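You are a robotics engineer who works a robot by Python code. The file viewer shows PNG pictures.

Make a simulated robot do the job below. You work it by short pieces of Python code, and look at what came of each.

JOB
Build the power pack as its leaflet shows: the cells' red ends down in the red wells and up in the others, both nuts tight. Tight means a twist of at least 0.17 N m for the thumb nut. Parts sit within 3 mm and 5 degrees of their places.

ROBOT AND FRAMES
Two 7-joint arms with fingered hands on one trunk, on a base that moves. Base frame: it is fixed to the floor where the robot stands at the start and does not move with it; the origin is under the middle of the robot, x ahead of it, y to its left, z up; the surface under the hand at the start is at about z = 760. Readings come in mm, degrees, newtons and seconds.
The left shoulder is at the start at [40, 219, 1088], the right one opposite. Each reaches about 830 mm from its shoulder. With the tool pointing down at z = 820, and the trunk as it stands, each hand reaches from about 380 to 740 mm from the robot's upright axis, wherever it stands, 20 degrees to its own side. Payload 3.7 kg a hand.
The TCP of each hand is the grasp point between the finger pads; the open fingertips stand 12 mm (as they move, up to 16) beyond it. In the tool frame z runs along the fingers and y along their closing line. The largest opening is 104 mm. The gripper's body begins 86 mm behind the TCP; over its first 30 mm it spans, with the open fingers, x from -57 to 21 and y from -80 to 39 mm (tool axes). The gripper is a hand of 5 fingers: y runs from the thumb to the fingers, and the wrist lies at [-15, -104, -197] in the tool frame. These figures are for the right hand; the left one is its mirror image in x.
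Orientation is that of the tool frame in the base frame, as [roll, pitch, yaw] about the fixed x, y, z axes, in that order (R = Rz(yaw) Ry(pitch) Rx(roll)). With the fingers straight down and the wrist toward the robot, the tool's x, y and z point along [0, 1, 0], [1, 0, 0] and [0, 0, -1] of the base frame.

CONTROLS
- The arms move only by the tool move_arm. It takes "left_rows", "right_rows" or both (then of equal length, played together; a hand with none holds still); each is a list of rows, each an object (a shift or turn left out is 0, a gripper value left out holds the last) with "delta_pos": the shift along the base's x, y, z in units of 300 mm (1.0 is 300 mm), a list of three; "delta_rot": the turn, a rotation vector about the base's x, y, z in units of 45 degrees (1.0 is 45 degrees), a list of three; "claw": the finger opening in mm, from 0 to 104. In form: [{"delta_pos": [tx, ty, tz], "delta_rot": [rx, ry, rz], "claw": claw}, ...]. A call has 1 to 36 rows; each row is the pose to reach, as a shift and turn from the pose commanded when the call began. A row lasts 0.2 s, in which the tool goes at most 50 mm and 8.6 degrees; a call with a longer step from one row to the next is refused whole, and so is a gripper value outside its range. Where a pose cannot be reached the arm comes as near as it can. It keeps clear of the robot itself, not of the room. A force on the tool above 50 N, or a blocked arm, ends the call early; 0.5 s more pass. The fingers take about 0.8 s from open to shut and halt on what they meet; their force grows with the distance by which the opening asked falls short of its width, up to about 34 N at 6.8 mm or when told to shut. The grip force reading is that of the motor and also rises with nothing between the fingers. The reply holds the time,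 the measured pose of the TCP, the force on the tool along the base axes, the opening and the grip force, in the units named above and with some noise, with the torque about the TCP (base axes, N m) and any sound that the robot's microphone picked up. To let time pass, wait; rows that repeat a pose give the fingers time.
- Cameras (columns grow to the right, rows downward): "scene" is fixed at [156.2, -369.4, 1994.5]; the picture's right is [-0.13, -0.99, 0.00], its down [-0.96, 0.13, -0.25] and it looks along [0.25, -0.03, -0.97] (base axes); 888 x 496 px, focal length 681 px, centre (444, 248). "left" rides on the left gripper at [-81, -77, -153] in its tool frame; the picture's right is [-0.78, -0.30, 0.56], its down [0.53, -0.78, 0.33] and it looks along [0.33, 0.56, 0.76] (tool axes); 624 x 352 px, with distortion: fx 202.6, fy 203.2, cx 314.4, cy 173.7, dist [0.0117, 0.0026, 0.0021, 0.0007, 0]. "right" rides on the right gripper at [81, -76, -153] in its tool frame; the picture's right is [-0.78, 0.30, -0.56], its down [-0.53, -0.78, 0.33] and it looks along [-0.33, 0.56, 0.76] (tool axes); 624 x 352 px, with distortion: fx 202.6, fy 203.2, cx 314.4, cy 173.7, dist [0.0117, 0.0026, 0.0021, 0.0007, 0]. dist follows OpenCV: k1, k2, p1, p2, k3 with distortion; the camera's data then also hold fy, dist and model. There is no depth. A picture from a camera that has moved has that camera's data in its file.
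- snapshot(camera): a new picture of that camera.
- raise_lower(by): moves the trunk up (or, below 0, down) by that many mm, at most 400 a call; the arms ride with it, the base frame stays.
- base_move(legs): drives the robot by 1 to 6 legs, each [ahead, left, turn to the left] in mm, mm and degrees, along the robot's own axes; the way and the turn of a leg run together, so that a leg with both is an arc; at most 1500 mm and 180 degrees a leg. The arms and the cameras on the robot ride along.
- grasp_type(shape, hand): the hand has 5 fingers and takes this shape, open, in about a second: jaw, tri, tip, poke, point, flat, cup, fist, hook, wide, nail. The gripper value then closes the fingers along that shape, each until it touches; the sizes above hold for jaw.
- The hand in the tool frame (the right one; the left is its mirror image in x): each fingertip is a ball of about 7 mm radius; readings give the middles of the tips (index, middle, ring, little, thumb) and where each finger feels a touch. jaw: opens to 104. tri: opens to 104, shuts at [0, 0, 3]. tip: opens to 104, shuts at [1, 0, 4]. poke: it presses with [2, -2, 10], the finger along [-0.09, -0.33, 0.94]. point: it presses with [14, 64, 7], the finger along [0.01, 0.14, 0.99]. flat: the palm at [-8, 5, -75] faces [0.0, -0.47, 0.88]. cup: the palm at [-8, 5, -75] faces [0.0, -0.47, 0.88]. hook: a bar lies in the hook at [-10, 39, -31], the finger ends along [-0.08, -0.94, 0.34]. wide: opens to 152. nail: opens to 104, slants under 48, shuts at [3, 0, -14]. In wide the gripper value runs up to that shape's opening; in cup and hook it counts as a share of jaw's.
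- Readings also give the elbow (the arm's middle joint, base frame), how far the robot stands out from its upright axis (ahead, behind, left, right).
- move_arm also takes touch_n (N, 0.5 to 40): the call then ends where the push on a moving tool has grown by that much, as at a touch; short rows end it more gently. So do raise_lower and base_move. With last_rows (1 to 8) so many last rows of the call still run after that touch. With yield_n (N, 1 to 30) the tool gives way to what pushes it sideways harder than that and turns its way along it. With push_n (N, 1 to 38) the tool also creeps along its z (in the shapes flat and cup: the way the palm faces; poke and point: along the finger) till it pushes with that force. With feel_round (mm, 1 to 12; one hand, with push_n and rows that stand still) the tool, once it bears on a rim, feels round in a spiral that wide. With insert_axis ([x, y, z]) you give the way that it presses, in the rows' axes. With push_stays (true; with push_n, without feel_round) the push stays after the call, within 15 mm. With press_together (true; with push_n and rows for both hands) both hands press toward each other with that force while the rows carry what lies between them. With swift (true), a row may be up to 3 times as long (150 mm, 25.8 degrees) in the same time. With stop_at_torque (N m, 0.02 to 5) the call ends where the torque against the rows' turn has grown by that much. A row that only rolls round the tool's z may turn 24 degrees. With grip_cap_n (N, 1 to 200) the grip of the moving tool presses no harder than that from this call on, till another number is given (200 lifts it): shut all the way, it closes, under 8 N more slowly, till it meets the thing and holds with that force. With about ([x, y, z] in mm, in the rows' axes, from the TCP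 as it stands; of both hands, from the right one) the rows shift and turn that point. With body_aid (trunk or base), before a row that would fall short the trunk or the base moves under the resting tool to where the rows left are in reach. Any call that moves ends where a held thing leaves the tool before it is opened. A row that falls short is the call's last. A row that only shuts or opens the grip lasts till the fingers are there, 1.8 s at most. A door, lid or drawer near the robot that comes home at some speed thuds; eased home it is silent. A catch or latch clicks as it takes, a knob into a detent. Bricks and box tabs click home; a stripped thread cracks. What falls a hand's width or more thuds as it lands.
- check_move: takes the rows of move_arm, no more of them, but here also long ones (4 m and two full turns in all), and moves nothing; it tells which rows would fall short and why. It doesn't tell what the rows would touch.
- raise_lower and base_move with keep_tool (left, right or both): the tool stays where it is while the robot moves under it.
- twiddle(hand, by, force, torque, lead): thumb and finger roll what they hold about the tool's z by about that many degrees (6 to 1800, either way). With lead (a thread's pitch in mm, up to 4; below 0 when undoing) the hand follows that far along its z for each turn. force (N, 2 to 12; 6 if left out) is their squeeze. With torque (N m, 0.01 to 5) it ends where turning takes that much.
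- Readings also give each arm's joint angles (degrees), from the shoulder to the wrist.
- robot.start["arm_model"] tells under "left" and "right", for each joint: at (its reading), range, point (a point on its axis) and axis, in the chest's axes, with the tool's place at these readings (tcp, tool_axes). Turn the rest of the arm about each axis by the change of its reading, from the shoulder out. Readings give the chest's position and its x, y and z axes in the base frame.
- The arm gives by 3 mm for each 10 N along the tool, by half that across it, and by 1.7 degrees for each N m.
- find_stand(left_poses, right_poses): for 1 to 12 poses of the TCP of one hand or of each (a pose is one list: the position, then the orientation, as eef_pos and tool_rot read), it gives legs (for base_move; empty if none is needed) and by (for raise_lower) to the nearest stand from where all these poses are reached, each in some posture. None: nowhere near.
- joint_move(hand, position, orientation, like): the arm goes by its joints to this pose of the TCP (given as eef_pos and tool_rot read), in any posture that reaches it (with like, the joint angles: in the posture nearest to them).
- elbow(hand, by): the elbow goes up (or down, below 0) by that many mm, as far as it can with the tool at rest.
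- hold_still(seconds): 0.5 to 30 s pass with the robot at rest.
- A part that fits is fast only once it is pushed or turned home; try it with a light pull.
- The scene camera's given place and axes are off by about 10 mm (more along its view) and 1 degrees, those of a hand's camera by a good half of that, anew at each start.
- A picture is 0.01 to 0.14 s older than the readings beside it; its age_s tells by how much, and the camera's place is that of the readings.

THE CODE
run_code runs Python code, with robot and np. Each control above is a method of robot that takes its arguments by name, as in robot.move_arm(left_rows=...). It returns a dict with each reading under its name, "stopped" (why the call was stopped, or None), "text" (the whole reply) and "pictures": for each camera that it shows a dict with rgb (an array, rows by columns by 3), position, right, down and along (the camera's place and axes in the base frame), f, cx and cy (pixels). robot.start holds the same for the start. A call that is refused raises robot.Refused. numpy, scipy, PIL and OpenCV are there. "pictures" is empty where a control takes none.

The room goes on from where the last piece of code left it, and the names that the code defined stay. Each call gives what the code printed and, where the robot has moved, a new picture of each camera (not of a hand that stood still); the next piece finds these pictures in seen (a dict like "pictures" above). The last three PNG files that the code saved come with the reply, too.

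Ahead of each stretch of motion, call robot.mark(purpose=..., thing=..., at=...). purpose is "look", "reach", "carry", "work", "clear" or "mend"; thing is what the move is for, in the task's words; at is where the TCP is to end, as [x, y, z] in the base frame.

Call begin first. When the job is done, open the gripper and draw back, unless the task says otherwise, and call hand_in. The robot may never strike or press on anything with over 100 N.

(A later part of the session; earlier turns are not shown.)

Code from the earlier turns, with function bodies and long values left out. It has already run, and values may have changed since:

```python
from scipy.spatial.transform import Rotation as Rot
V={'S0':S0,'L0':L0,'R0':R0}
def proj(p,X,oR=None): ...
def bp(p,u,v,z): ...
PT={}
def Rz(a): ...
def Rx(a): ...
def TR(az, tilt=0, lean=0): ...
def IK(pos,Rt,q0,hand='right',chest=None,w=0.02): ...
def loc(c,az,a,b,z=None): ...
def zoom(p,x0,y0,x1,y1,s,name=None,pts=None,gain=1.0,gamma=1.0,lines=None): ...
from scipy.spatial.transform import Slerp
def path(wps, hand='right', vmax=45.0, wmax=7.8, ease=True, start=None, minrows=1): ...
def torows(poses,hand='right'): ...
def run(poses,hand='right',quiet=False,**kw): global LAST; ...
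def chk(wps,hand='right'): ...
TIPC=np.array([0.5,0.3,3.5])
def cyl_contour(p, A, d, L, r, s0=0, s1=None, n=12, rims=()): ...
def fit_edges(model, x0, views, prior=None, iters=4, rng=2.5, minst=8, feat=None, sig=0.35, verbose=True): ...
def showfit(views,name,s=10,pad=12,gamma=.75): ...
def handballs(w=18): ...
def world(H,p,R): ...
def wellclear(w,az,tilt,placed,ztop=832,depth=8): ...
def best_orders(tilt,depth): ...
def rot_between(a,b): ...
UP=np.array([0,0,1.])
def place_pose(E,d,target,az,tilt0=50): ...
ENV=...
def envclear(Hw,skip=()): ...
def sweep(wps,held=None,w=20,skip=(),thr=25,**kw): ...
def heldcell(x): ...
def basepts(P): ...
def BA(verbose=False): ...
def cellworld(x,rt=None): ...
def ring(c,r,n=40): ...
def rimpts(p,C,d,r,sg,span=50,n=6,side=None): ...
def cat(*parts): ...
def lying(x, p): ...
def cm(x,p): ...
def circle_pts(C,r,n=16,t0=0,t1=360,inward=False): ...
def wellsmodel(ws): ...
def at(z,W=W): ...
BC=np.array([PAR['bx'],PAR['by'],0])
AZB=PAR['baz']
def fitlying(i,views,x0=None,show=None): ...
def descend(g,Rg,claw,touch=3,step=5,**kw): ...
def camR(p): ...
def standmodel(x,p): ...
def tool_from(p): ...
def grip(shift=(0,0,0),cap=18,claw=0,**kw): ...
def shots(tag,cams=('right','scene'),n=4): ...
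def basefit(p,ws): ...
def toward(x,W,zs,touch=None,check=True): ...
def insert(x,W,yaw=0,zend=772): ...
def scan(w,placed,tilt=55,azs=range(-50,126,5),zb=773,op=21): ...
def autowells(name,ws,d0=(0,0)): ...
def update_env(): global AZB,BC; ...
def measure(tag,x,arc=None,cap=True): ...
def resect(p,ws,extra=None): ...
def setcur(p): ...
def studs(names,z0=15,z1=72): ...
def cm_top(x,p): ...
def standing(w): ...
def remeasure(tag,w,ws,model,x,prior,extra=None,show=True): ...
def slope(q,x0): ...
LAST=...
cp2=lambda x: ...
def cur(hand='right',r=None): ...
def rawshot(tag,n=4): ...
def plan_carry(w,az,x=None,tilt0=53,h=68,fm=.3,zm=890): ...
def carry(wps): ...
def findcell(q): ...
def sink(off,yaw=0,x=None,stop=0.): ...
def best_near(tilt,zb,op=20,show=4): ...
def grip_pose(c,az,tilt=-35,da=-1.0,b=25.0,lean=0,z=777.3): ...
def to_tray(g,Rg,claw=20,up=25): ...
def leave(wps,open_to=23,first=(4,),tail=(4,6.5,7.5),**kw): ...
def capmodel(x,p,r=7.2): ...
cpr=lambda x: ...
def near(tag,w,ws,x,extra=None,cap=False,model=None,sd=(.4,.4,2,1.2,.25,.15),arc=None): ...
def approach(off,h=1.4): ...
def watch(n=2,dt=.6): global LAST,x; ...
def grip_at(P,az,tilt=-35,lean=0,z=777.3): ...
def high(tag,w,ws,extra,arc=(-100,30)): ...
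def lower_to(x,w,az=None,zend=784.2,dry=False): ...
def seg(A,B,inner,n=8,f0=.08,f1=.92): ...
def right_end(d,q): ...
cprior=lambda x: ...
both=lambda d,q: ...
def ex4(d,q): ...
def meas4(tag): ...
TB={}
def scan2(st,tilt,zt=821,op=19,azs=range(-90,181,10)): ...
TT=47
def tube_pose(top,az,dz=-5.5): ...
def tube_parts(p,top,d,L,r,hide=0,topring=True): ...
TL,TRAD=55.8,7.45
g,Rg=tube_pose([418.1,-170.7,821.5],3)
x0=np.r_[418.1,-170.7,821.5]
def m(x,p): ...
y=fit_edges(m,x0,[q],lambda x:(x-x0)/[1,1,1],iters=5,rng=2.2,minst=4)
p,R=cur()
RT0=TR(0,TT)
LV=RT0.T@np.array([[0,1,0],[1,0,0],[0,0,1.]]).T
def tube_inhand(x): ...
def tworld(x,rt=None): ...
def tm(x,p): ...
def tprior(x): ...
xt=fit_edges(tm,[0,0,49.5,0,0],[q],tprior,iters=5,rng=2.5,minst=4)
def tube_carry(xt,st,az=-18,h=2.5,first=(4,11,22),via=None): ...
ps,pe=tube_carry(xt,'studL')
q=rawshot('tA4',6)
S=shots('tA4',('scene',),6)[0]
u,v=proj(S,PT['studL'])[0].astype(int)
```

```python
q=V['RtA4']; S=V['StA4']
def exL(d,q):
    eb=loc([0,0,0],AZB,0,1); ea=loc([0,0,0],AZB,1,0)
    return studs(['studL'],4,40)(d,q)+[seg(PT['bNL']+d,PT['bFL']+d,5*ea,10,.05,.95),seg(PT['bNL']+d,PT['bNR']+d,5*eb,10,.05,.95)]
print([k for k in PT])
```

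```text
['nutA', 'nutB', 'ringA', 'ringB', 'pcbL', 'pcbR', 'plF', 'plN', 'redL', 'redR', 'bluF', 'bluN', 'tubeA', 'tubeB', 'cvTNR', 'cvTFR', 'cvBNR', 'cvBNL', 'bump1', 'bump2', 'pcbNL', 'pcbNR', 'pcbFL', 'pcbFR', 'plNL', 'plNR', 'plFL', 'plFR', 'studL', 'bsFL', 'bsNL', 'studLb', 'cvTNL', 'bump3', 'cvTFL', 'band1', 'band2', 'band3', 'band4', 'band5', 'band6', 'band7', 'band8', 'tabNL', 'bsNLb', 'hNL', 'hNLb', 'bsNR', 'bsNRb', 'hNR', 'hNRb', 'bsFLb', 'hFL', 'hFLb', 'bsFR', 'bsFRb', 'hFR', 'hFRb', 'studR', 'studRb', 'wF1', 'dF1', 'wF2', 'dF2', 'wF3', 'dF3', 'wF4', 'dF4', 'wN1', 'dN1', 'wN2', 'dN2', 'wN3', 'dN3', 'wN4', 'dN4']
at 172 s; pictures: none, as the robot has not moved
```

```python
def exL(d,q):
    eb=loc([0,0,0],AZB,0,1); ea=loc([0,0,0],AZB,1,0)
    return studs(['studL'],4,40)(d,q)+[seg(PT['bsNL']+d,PT['bsFL']+d,5*ea,10,.05,.95),seg(PT['bsNLb']+d,PT['bsNRb']+d,5*eb,10,.05,.95),seg(PT['hNLb']+d,PT['hFLb']+d,5*ea,6,.05,.45),cyl_contour(q,PT['studRb']+d,UP,90,2.9,70,86,4)]
resect(q,[],exL); setcur(q); showfit([q],'b.png')
def basefit(S,show=None):
    def m(x,p):
        T=lambda P:Rz(x[2])@(P-np.r_[BC[:2],0])+np.r_[BC[:2],0]+[x[0],x[1],0]
        c=np.r_[BC[:2],772]
        return cat(*[seg(T(PT[a]),T(PT[b]),(c-(PT[a]+PT[b])/2)*.1,12,.08,.92) for a,b in (('bsFL','bsFR'),('bsNL','bsFL'),('bsFR','bsNR'))])
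    y=fit_edges(m,[0,0,0],[S],None,iters=4,rng=2)
    if show: showfit([S],show)
    return y
basefit(V['StA']); basefit(S)
ZT=763.2+7.45
e1=bp(q,150+235/6,130+268/6,ZT); e2=bp(q,150+392/6,130+78/6,ZT); print(e1,e2,np.linalg.norm(e1-e2))
def lm(x,p):
    d=loc([0,0,0],x[2],0,1); c=np.r_[x[:2],ZT+x[3]]; A=c-d*TL/2
    if p['cam']=='scene':
        X,I,T=cyl_contour(p,A,d,TL,TRAD,3,TL-3,10); k=((X-I)@loc([0,0,0],x[2],1,0))>0
        return cat((X[k],I[k],T[k]),rimpts(p,A+d*TL,d,TRAD,1))
    return cat(cyl_contour(p,A,d,TL,TRAD,3,TL-3,14),rimpts(p,A,d,TRAD,-1),rimpts(p,A+d*TL,d,TRAD,1))
c=(e1+e2)/2; xl=fit_edges(lm,[c[0],c[1],np.degrees(np.arctan2(*(e2-e1)[[1,0]])),0],[q,S],lambda x:np.array([x[3]/.7]),iters=6,rng=3); showfit([q,S],'a.png')
d=loc([0,0,0],xl[2],0,1); cT=np.r_[xl[:2],ZT]; print('ends',cT-d*TL/2,cT+d*TL/2,'corner',PT['bsFL'],'corner in tube frame (right, ahead)',(PT['bsFL']-cT)@loc([0,0,0],xl[2],1,0),(PT['bsFL']-cT)@d)
```

```text
fit [-0.87  0.59 -0.12] +- [0.1  0.46 0.52] n [50] rms 0.34
fit [-0.12  0.18 -0.06] +- [0.19 0.15 0.2 ] n [36] rms 0.13
fit [-0.    0.2   0.01] +- [0.19 0.15 0.2 ] n [36] rms 0.13
[ 473.86 -423.3   770.65] [ 526.6  -440.12  770.65] 55.35617561508557
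fit [ 500.4  -430.93  -17.29   -0.48] +- [0.15 0.22 0.45 0.27] n [40, 16] rms 0.32
ends [ 473.76 -422.64  770.65] [ 527.04 -439.22  770.65] corner [ 512.15 -454.27  772.75] corner in tube frame (right, ahead) 18.793995348803715 18.149157015128736
at 172 s; pictures: b.png, a.png
```

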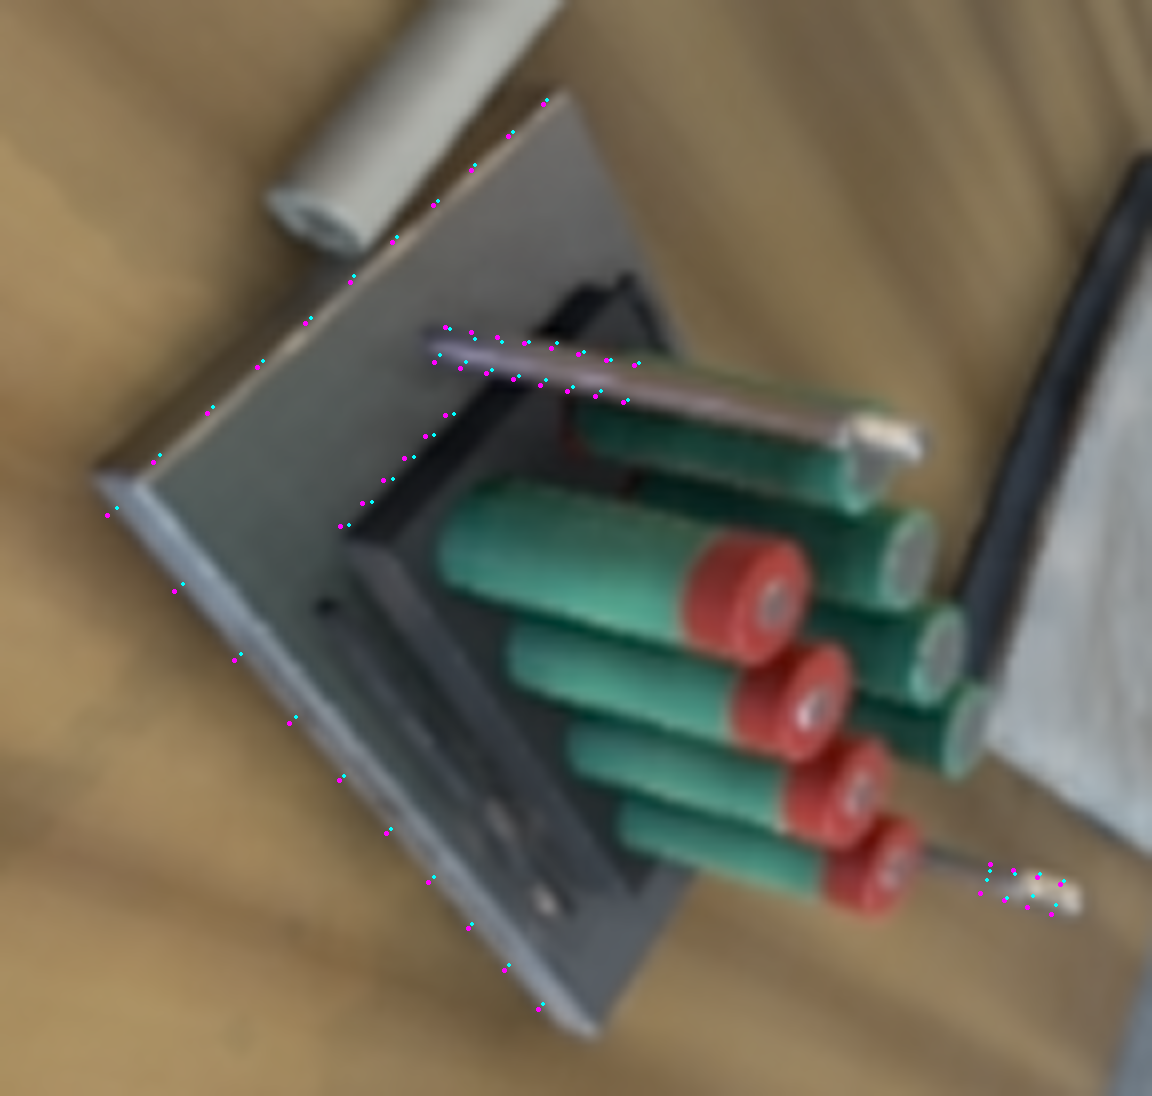

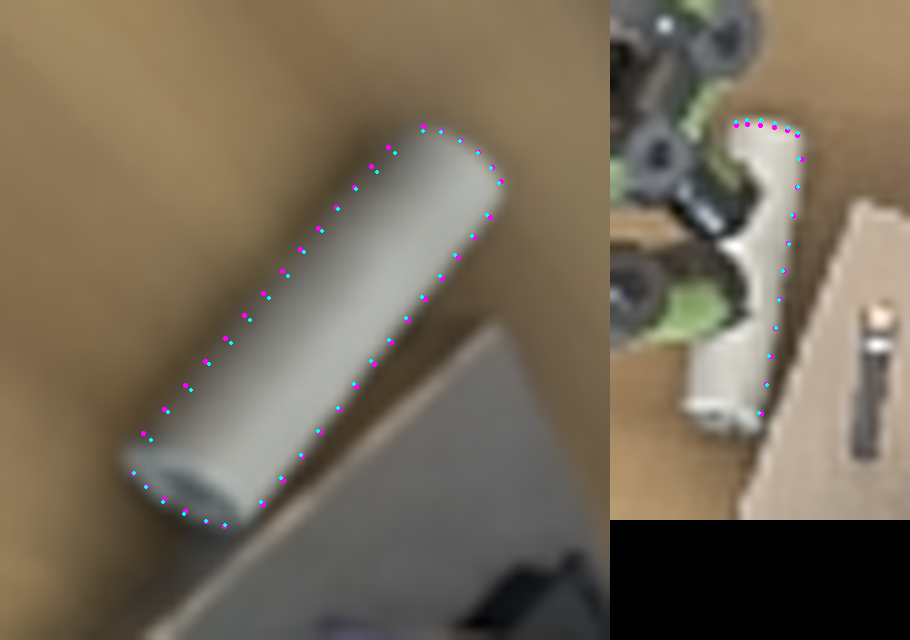

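```python
ENV['base']=('b',np.r_[BC[:2],0],AZB,87,45.5,772.75); ENV['table']=('b',np.array([600.,-450,0]),-12.5,650,310,763.2)
AZL=xl[2]
def lying_pose(c,az,tilt=-40,b=20.5,da=0,lean=0,dz=0.6):
    ax=loc([0,0,0],az,0,1); R=Rot.from_rotvec(ax*np.radians(lean)).as_matrix()@TR(az+90,tilt)
    g=loc(c,az,da,b); g[2]=ZT+dz; return g-R@TIPC,R
for tilt in (-25,-33,-40):
    for da in (0,-15):
        g,Rg=lying_pose(cT,AZL,tilt,da=da,lean=-3)
        o=max([IK(g,Rg,np.array(q0,float)) for q0 in (LAST['right_joint angles'],[65,30,-65,75,112,-82,-30],[60,60,-60,40,100,-60,-30])],key=lambda o:-o[1])
        print(tilt,da,np.round(o[0]),np.round(o[1:],1),{n:round(float(v),1) for n,v in envclear(world(handballs(19),g,Rg)).items() if v<15})
        print('    ',robot.check_move(right_rows=torows([(g+[0,20,90],Rg,None),(g,Rg,None)]))['text'][:420].replace('\n',' | '))
```

```text
-25 0 [  75.   35.  -65.    8.  103. -101.  -91.] [20.9  6.5  6. ] {'bin': 9.6, 'table': 0.3, 'base': -5.5}
     right hand would fall short: row 1, 2 (row 1: the arm is stretched; short by 5.0 mm and 6.0 degrees; no clear posture reaches the last pose from here; it does with the base 71.0 mm ahead and -71.0 to the left; it does with the tool turned by [-9.0, -29.0, 2.0] degrees about the base axes; with body_aid the robot looks for a place from which the rows are in reach) | right fingertips at the last pose, as now bent (base f
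-25 -15 [  74.   33.  -58.    8.   96. -101.  -90.] [19.3  6.   6. ] {'bin': 8.4, 'table': 0.3, 'base': 6.5}
     right hand would fall short: row 1, 2 (row 1: the arm is stretched; short by 5.0 mm and 5.0 degrees; no clear posture reaches the last pose from here; it does with the base 71.0 mm ahead and -71.0 to the left; it does with the tool turned by [-9.0, -29.0, 2.0] degrees about the base axes; with body_aid the robot looks for a place from which the rows are in reach) | right fingertips at the last pose, as now bent (base f
-33 0 [  76.   35.  -83.    8.  119. -102.  -87.] [33.6 10.3  5.8] {'bin': -9.6, 'table': 0.3, 'base': -5.5}
     right hand would fall short: row 1, 2 (row 1: the arm is stretched; short by 11.0 mm and 13.0 degrees; no clear posture reaches the last pose from here; it does with the base 71.0 mm ahead and -71.0 to the left and the trunk moved by -150.0; with body_aid the robot looks for a place from which the rows are in reach) | right fingertips at the last pose, as now bent (base frame): [[520.0, -429.0, 771.0], [552.0, -449.0, 
-33 -15 [  75.   33.  -68.    8.  106. -103.  -86.] [32.   9.8  6. ] {'bin': -10.7, 'table': 0.3, 'base': 6.6}
     right hand would fall short: row 1, 2 (row 1: the arm is stretched; short by 11.0 mm and 12.0 degrees; no clear posture reaches the last pose from here; it does with the base 71.0 mm ahead and -71.0 to the left and the trunk moved by -150.0; with body_aid the robot looks for a place from which the rows are in reach) | right fingertips at the last pose, as now bent (base frame): [[524.0, -414.0, 771.0], [557.0, -435.0, 
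-40 0 [  75.   35.  -83.    8.  120. -104.  -84.] [44.9 13.5  5.7] {'bin': -29.2, 'table': 0.3, 'base': -5.5}
     right hand would fall short: row 1, 2 (row 1: the arm is stretched; short by 16.0 mm and 18.0 degrees; no clear posture reaches the last pose from here; it does with the base 200.0 mm ahead and 0.0 to the left; with body_aid the robot looks for a place from which the rows are in reach) | right fingertips at the last pose, as now bent (base frame): [[520.0, -428.0, 771.0], [556.0, -451.0, 805.0], [572.0, -459.0, 801.0],
-40 -15 [  74.   33.  -69.    8.  107. -105.  -82.] [43.2 13.   5.7] {'bin': -30.1, 'table': 0.3, 'base': 6.7}
     right hand would fall short: row 1, 2 (row 1: the arm is stretched; short by 16.0 mm and 18.0 degrees; no clear posture reaches the last pose from here; it does with the base 200.0 mm ahead and 0.0 to the left; with body_aid the robot looks for a place from which the rows are in reach) | right fingertips at the last pose, as now bent (base frame): [[524.0, -414.0, 771.0], [560.0, -436.0, 805.0], [576.0, -444.0, 801.0],
at 172 s; pictures: scene
```

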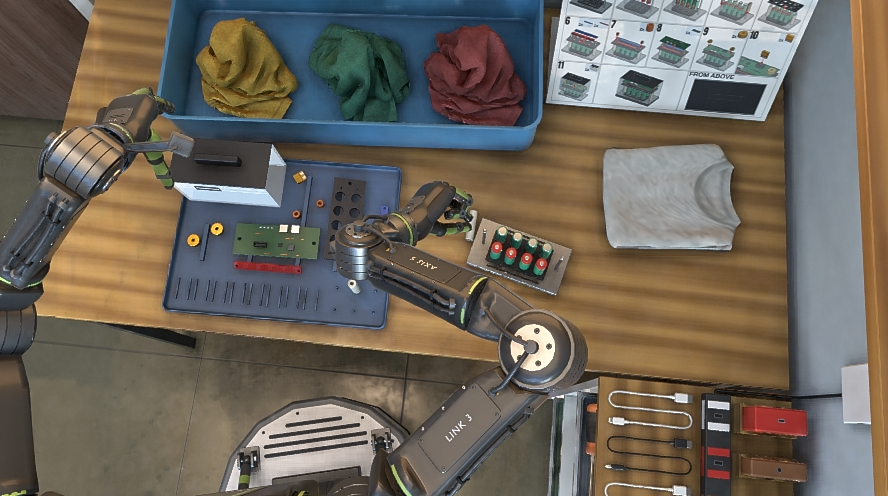

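```python
S=V['StA']; print('tray edge',bp(S,386,326,784),bp(S,401,170,784),'table edge',bp(S,400,351,763),bp(S,500,362,763))
dL=loc([0,0,0],AZL,0,1)
Rg=TR(AZL-2,0); g=loc(cT,AZL,-1.2,0.6); g[2]=775.2
for tl in (0,8):
    R_=TR(AZL-2,tl); print(tl,{n:round(float(v),1) for n,v in envclear(world(handballs(62),g,R_)).items() if v<15})
cN=np.array([425.,-352,ZT])
g2,Rg2=lying_pose(cN,AZL,-35,lean=-3); print({n:round(float(v),1) for n,v in envclear(world(handballs(22),g2,Rg2)).items() if v<25})
print(robot.check_move(right_rows=torows([(g+[0,0,60],Rg,None),(g,Rg,None),(g+cN-cT,Rg,None),(g2+[0,0,40],Rg2,None),(g2,Rg2,None)]))['text'][:200])
g3=g+cN-cT; print({n:round(float(v),1) for n,v in envclear(world(handballs(64),g3,Rg)).items() if v<25})
```

```text
tray edge [ 333.82 -253.81  784.  ] [ 622.81 -315.84  784.  ] table edge [ 288.86 -271.72  763.  ] [ 244.92 -445.87  763.  ]
0 {'studL': 6.2, 'table': 0.5, 'F1': 6.9, 'base': 1.5}
8 {'studL': 9.3, 'table': 0.5, 'F1': 14.6, 'base': 1.1}
{'table': 0.2, 'base': 22.9}
every row is in reach
right fingertips at the last pose, as now bent (base frame): [[445.0, -350.0, 771.0], [478.0, -371.0, 808.0], [494.0, -379.0, 805.0], [506.0, -384.0, 805.0], [442.0, -363.0, 772.
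{'table': 0.5}
at 172 s; pictures: scene
```

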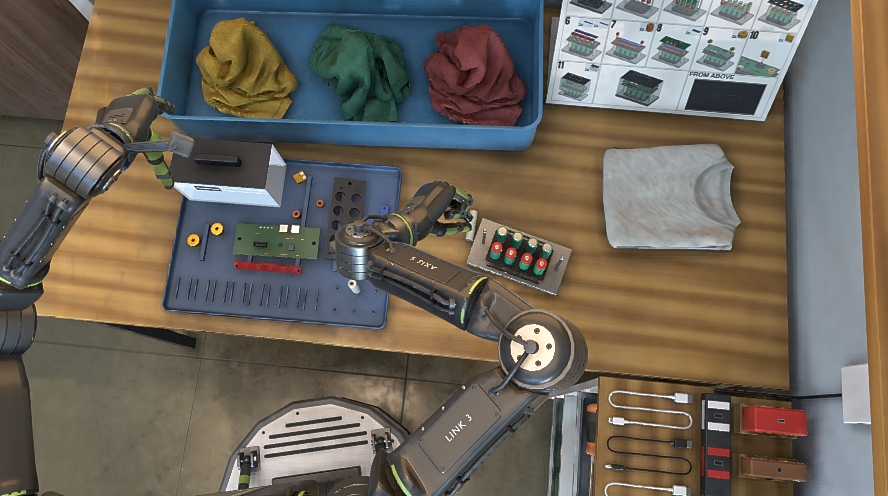

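```python
Rg=TR(AZL-2,10); g=loc(cT,AZL,-1.2,0.3); g[2]=771.9; g=g-Rg@TIPC
p,R=cur(); sl=Slerp([0,1],Rot.from_matrix([R,Rg]))
wps=[(g+[-6,22,110],sl(.5).as_matrix(),63),(g+[0,5,55],Rg,63),(g+[0,0,32],Rg,63)]
sweep(wps+[(g,Rg,63)],w=63); t=chk(wps+[(g,Rg,63)]); assert t.startswith('every')
robot.mark(purpose='mend',thing='fallen white tube',at=[float(v) for v in g])
r=run(path(wps)+[(g+[0,0,k],Rg,63) for k in (27,24.5,23.5)])
q=rawshot('f1'); resect(q,[],lambda d,q:[seg(PT['bsNL']+d,PT['bsFL']+d,5*loc([0,0,0],AZB,1,0),8,.05,.4),seg(PT['bsNL']+d,PT['bsNR']+d,5*loc([0,0,0],AZB,0,1),10,.03,.5)]+studs(['studL'],4,40)(d,q)); showfit([q],'b.png')
zoom(q,230,120,400,290,7,'a.png',gamma=.7,pts={'n':cT-dL*TL/2,'f':cT+dL*TL/2})
```

```text
clear {'studL': (8.8, 1.0), 'base': (1.0, 1.0), 'table': (0.8, 1.0), 'F1': (16.5, 1.0)} rows 7
every row is in reach
t 174.5 stopped: None | pos [499.8, -430.5, 801.1] rot [-179.9, 9.9, 70.9] F [-0.2, -0.1, -0.2] T [-0.01, -0.01, -0.02] w 62.6 gf 0.0
  q [99.7, 69.5, -120.1, 103.7, 47.0, -58.4, 68.4] tips [-0.2, 39.1, 4.1] [0.1, -39.2, 2.8] chest [2.2, -1.9, 1093.4]
  >> right joints allow a turn about the tool's z of: [150.0, -150.0]
fit [-0.66  1.63 -0.03] +- [0.11 0.36 0.53] n [29] rms 0.34
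at 175 s; pictures: scene, right, b.png, a.png
```

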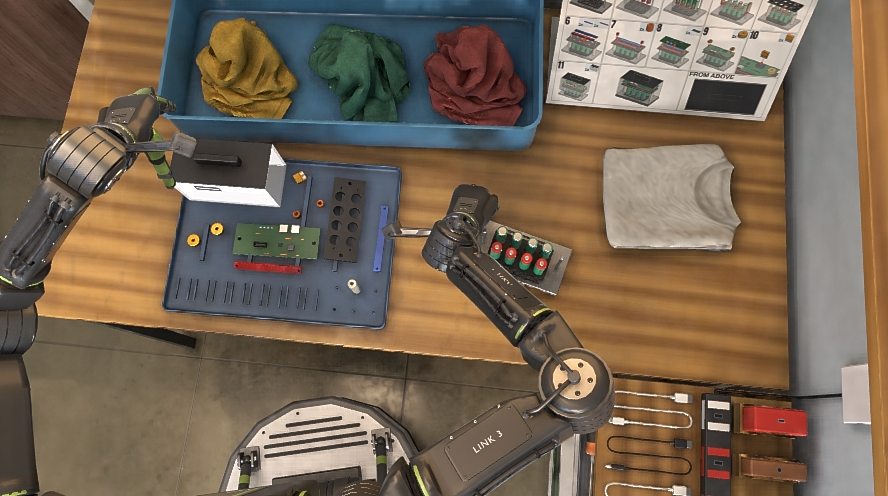

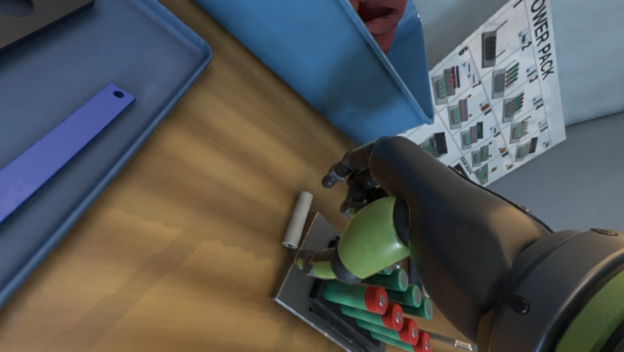

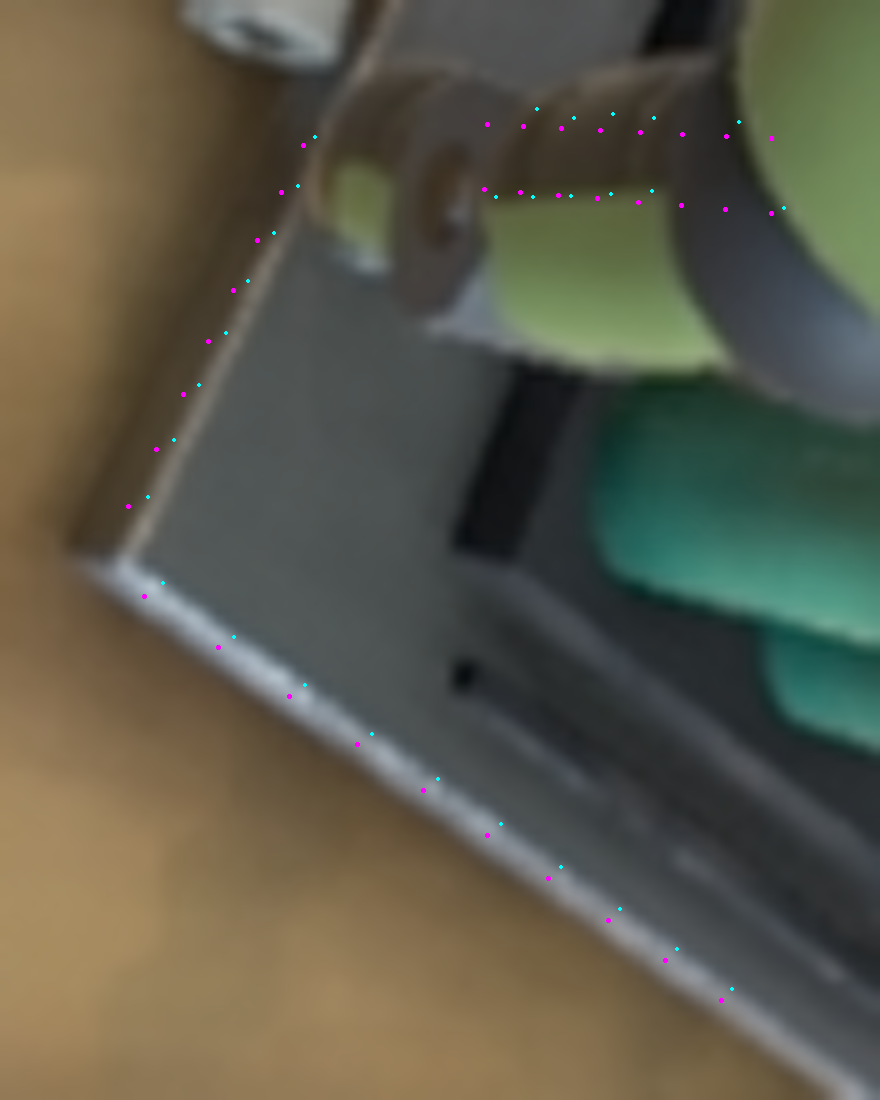

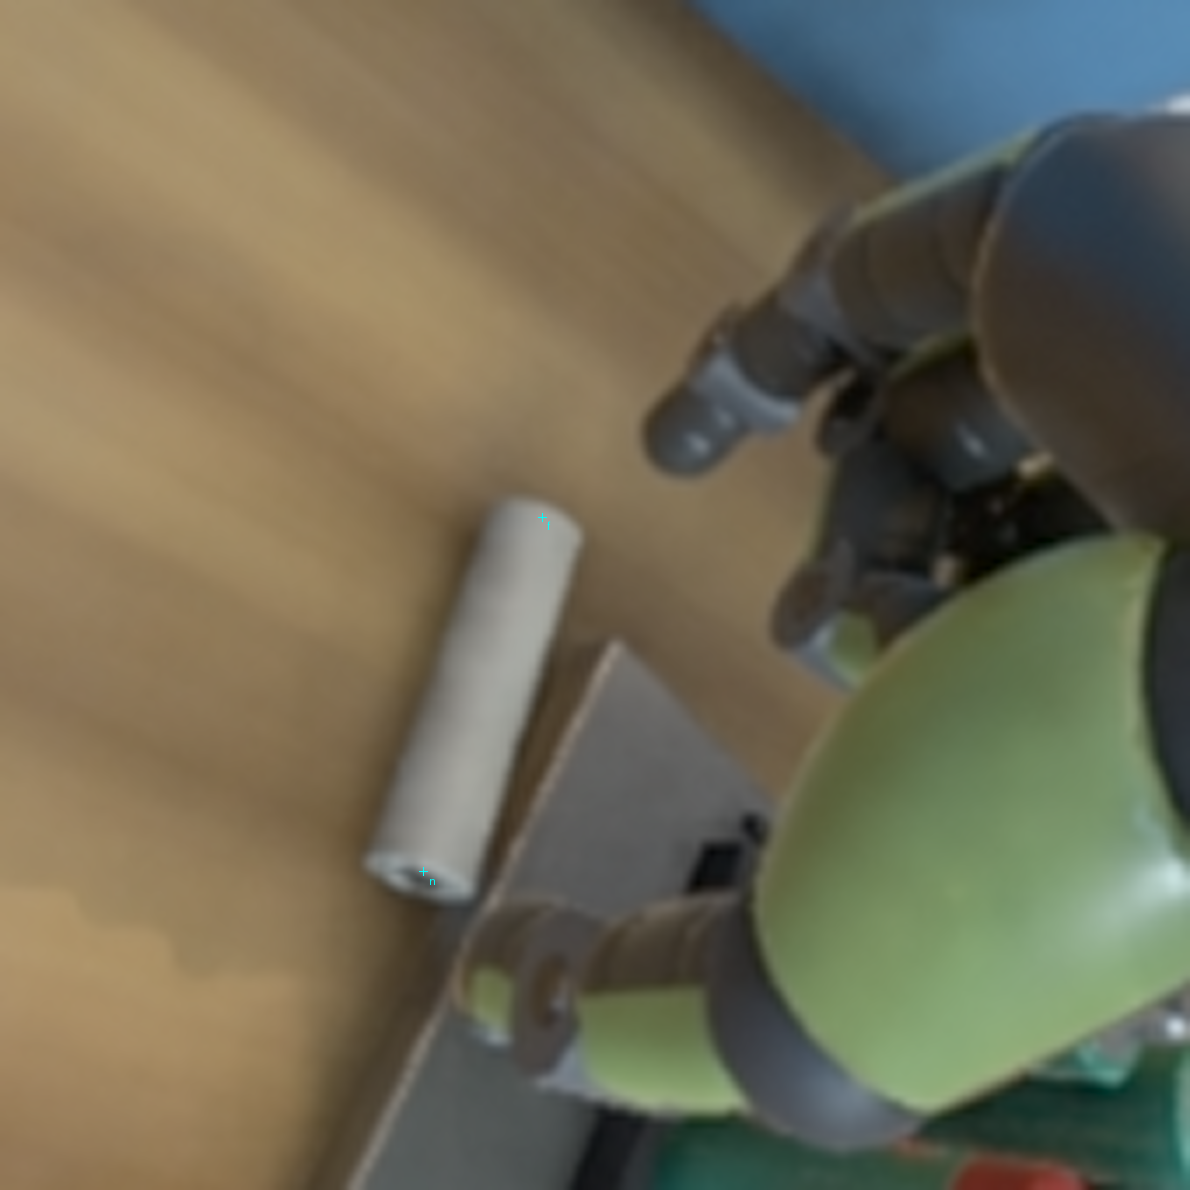

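```python
r=descend(g+[0.2,0.7,0],Rg,63,touch=2)
print(cur()[0]-g)
if cur()[0][2]-g[2]<2.0:
    r=grip(cap=4)
q=rawshot('f2'); zoom(q,250,150,380,290,7,'a.png',gamma=.7)
```

```text
t 176.0 stopped: None | pos [500.7, -427.6, 776.4] rot [180.0, 10.3, 70.4] F [-0.1, -0.6, 0.5] T [-0.01, 0.0, 0.03] w 62.6 gf 0.1
  q [99.6, 67.1, -124.5, 102.4, 44.6, -56.3, 73.2] tips [-0.2, 39.1, 4.1] [0.1, -39.2, 2.8] chest [2.6, -1.8, 1090.3]
  >> right joints allow a turn about the tool's z of: [160.0, -40.0]
[ 0.29  1.86 -0.23]
t 177.1 stopped: None | pos [500.6, -427.6, 776.5] rot [180.0, 10.3, 70.4] F [1.1, -0.5, -0.3] T [0.01, -0.01, 0.01] w 53.1 gf 4.1
  q [99.6, 67.1, -124.5, 102.4, 44.6, -56.3, 73.2] tips [1.2, 34.0, 3.3] [0.4, -33.3, 3.6] chest [2.6, -1.8, 1090.3]
  >> left_mean force: [-0.15, -0.14, 0.05]
  >> right_mean force: [-0.12, -0.1, -0.08]
  >> right_touch: [[0.7, 29.0, 4.2], -, -, -, [-0.1, -27.0, 3.1]]
  >> right joints allow a turn about the tool's z of: [160.0, -40.0]
at 177 s; pictures: scene, right, a.png
```

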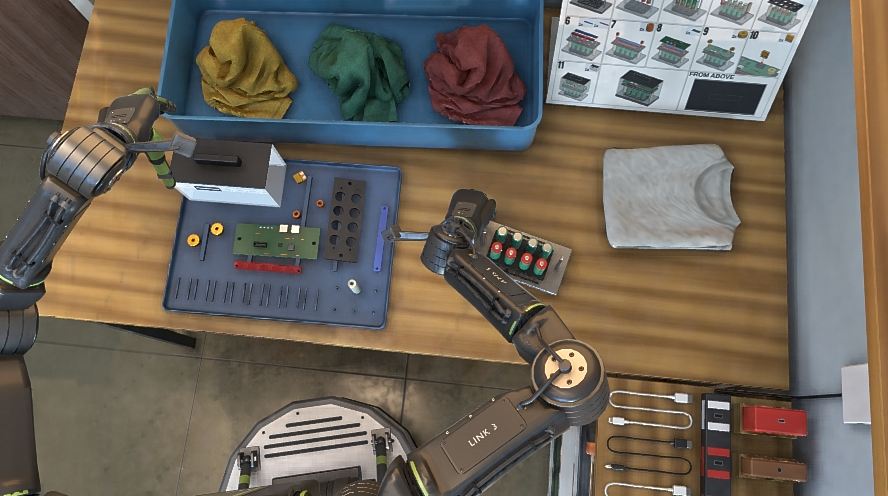

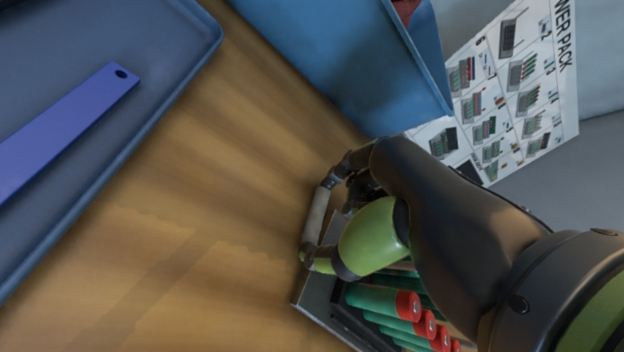

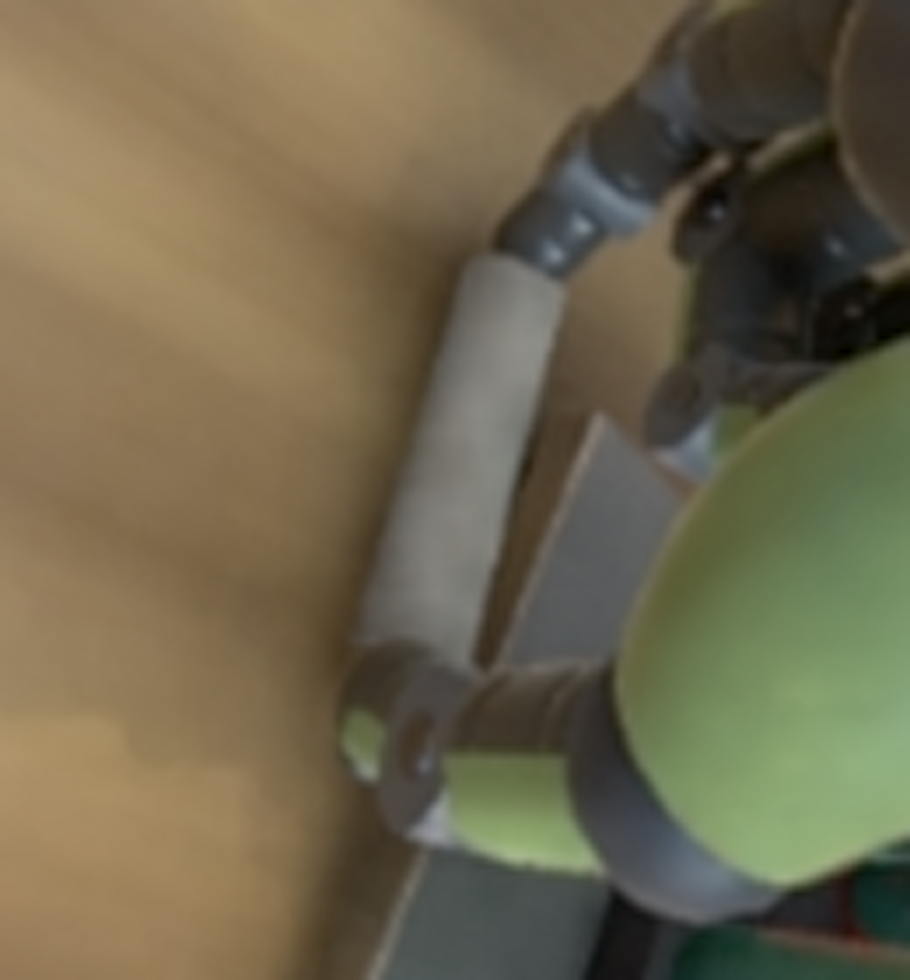

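```python
p,R=cur(); pe=p+np.r_[(cN-cT)[:2],0]
robot.mark(purpose='mend',thing='fallen white tube, to an open spot',at=[float(v) for v in pe])
wps=[(p+[2,10,6],R),(p+[-18,48,10],R),(pe+[0,0,6],R)]
sweep(wps,w=56)
r=run(path(wps,vmax=30)+[(pe+[0,0,2.5],R,None)])
p,R=cur(); r=run([(np.r_[p[:2],pe[2]+.5],R,None),(np.r_[p[:2],pe[2]-1.0],R,None),(np.r_[p[:2],pe[2]-2.0],R,None)],touch_n=1.5)
```

```text
clear {'studL': (10.4, 0.06), 'table': (5.0, 0.06), 'F1': (24.1, 0.06), 'base': (9.9, 0.06)} rows 4
t 179.0 stopped: None | pos [425.4, -350.7, 778.4] rot [179.8, 10.1, 70.3] F [0.4, 0.3, 0.1] T [-0.01, 0.02, -0.03] w 53.0 gf 3.9
  q [98.3, 68.5, -124.6, 124.2, 35.8, -71.8, 89.0] tips [0.1, 33.9, 4.4] [0.4, -33.3, 3.6] chest [2.3, -1.4, 1090.3]
  >> right_touch: [[-0.7, 29.2, 4.8], -, -, -, [0.3, -27.2, 3.1]]
  >> right joints allow a turn about the tool's z of: [100.0, -230.0]
t 180.3 stopped: stopped in row 3 (right hand): the force on the tool changed by as much as was asked; the commanded pose now lies on the row's line, as far along as the tool got | pos [425.8, -350.2, 774.3] rot [179.8, 10.1, 70.3] F [0.5, 0.6, 0.6] T [-0.01, -0.01, -0.02] w 52.8 gf 4.2
  q [97.6, 68.3, -124.6, 123.8, 35.4, -71.4, 89.3] tips [0.1, 33.9, 4.4] [-0.1, -33.8, 2.9] chest [2.2, -1.3, 1090.3]
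  >> right_touch: [[0.1, 29.1, 4.7], -, -, -, [-0.9, -27.4, 3.2]]
  >> right joints allow a turn about the tool's z of: [100.0, -230.0]
  >> stopped in row 3 (right hand): the force on the tool changed by as much as was asked; the commanded pose now lies on the row's line, as far along as the tool got
at 180 s; pictures: scene, right
```

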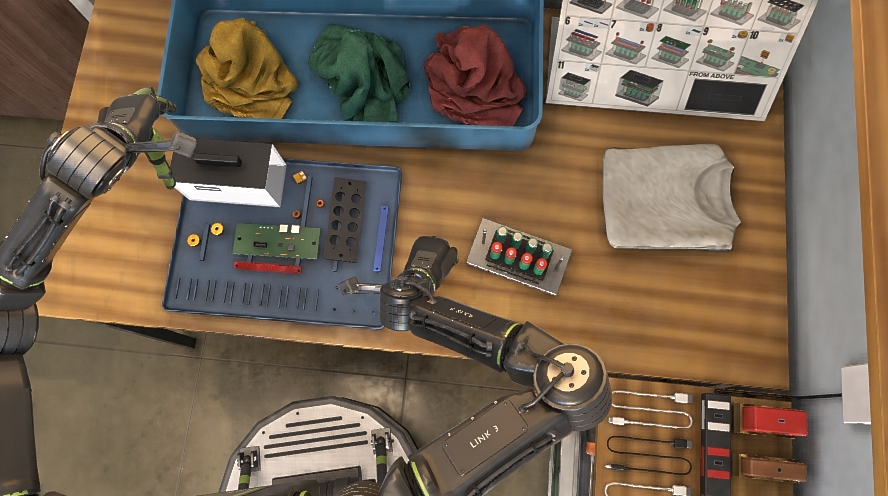

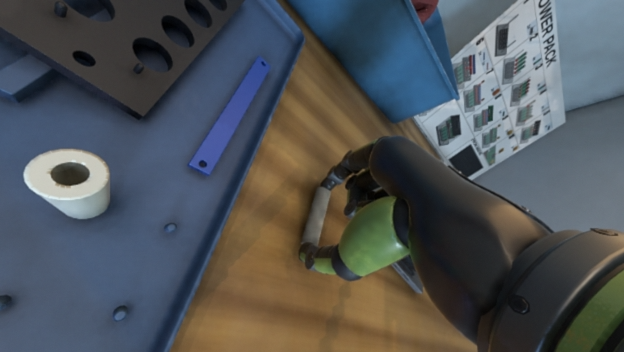

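```python
q=rawshot('f3',8); zoom(q,15,135,125,225,10,'a.png',gamma=.9); zoom(q,0,0,280,185,5,'b.png',gamma=.55)
def m(x,p):
    c=np.array(x[:3]); return cat(circle_pts(c,7.45,24),circle_pts(c,x[3],16))
x0=np.r_[TB['tubeB'][:3],3.3]; y=fit_edges(m,x0,[q],lambda x:(x-x0)/[3,3,3,2],iters=6,rng=6); showfit([q],'c.png',s=10)
```

```text
fit [ 409.35 -206.88  820.7     3.42] +- [0.05 0.04 0.2  0.02] n [40] rms 0.16
at 180 s; pictures: a.png, b.png, c.png
```

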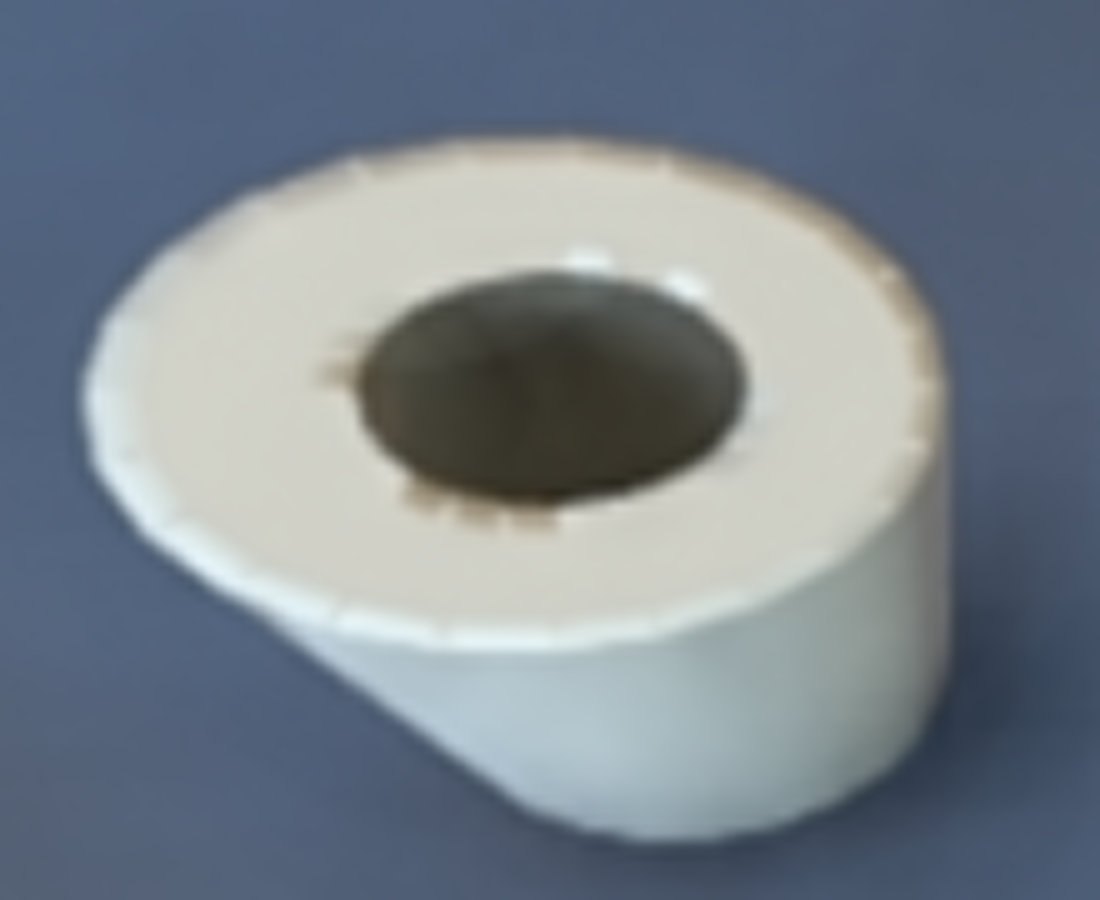

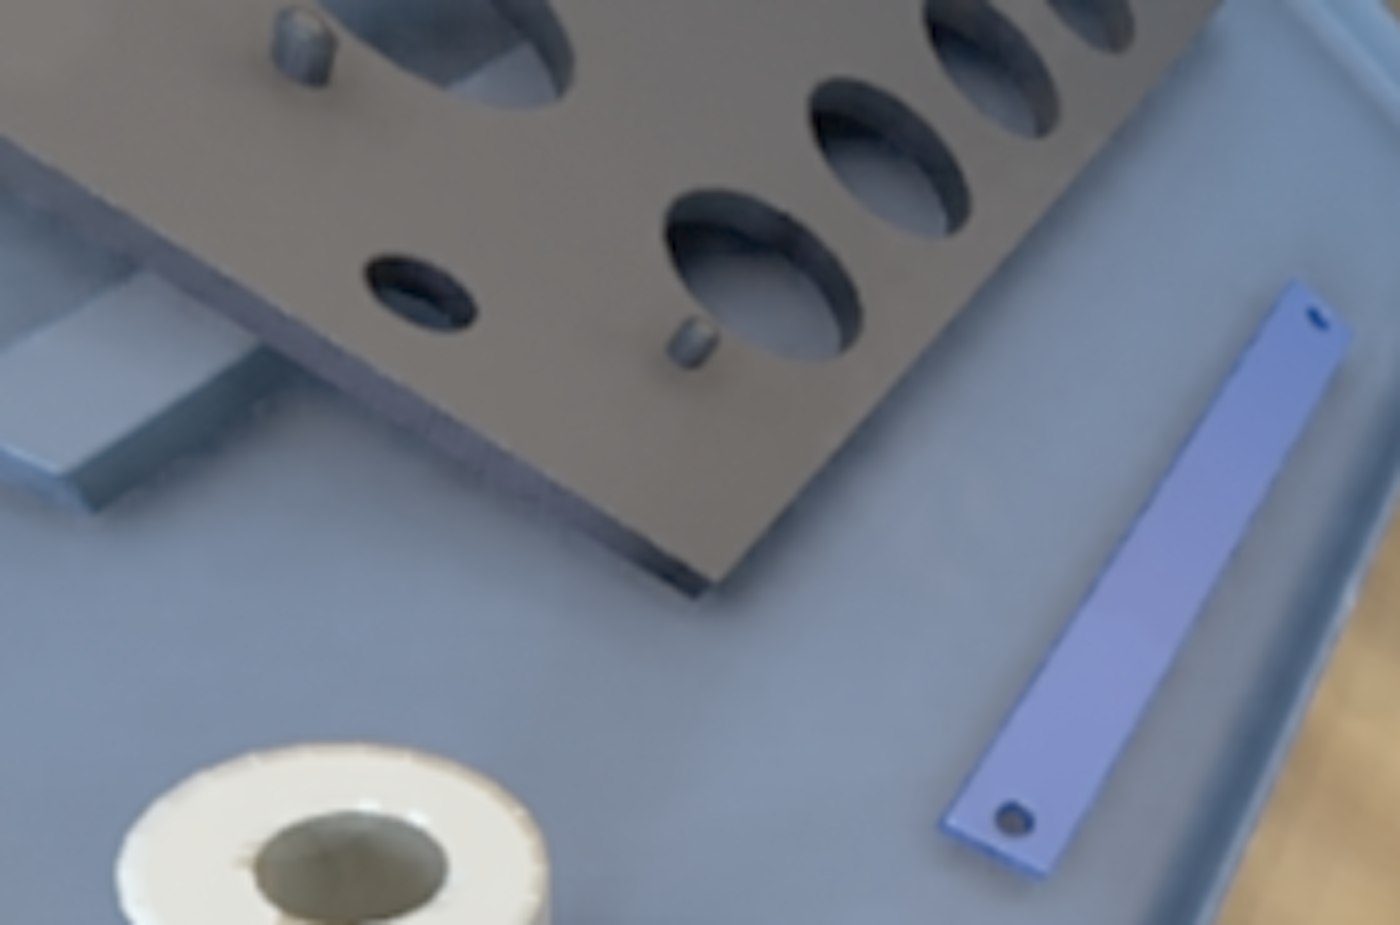

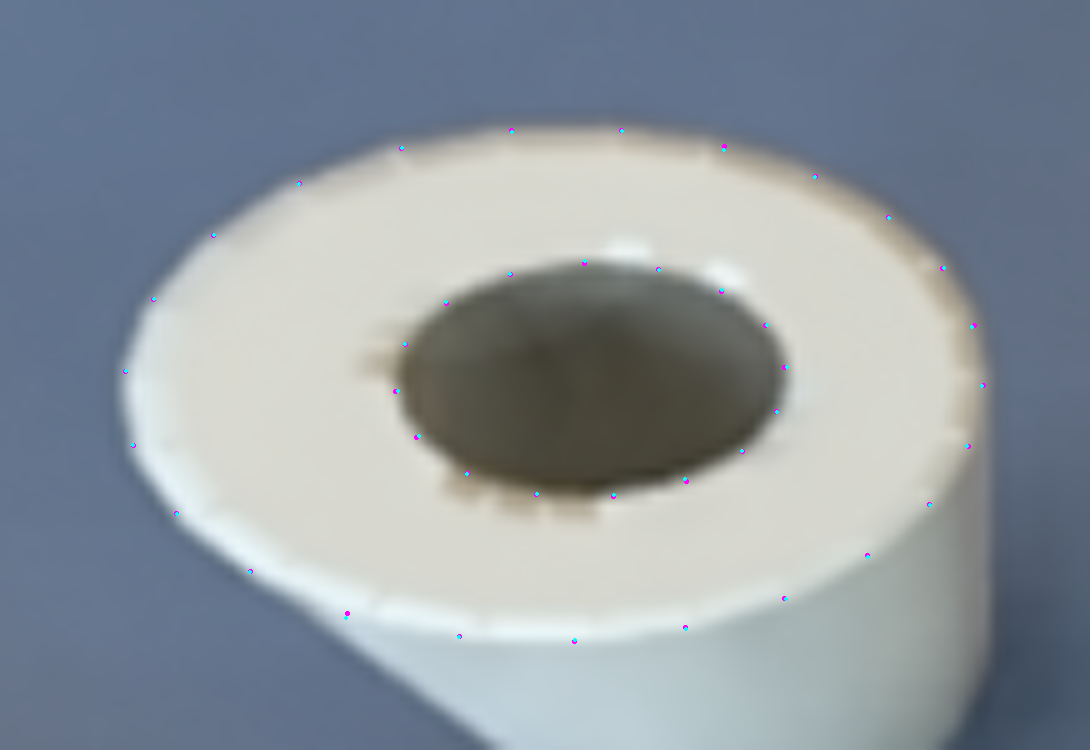

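```python
p,R=cur(); AZ2=np.degrees(np.arctan2(R[1,1],R[0,1])); c2=np.r_[(p+R@TIPC)[:2],ZT]
g2,Rg2=lying_pose(c2,AZ2,-35,lean=-3); sl=Slerp([0,1],Rot.from_matrix([R,Rg2]))
wps=[(p+[2,0,24],sl(.04).as_matrix(),64),((p+g2)/2+[0,0,36],sl(.5).as_matrix(),40),(g2+[0,0,31],Rg2,24)]
sweep(wps,w=40); t=chk(wps+[(g2,Rg2,24)]); assert t.startswith('every')
robot.mark(purpose='mend',thing='fallen white tube, new grip at its end',at=[float(v) for v in g2])
r=leave(wps,open_to=64,first=(3,10))
q=rawshot('f4')
def lm2(x,p):
    d=loc([0,0,0],x[2],0,1); c=np.r_[x[:2],ZT+x[3]]; A=c-d*TL/2
    return cat(cyl_contour(p,A,d,TL,TRAD,3,TL-(3 if p['cam']=='scene' else 12),12),rimpts(p,A,d,TRAD,-1),rimpts(p,A+d*TL,d,TRAD,1,span=30))
zoom(q,220,150,380,280,7,'a.png',gamma=.7,pts={'n':loc(c2,AZ2,0,-TL/2),'f':loc(c2,AZ2,0,TL/2)})
```

```text
clear {'table': (7.5, 0.02)} rows 14
every row is in reach
t 185.5 stopped: None | pos [448.7, -358.4, 797.0] rot [-176.6, -34.9, 158.3] F [0.0, 0.3, -0.1] T [0.0, 0.02, 0.05] w 24.9 gf 0.2
  q [82.2, 49.6, -107.7, 46.4, 145.0, -92.1, -69.3] tips [-0.2, 18.9, 3.8] [-0.4, -20.3, 2.5] chest [1.9, -2.1, 1091.3]
  >> right joints allow a turn about the tool's z of: [190.0, -20.0]
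at 186 s; pictures: scene, right, a.png
```

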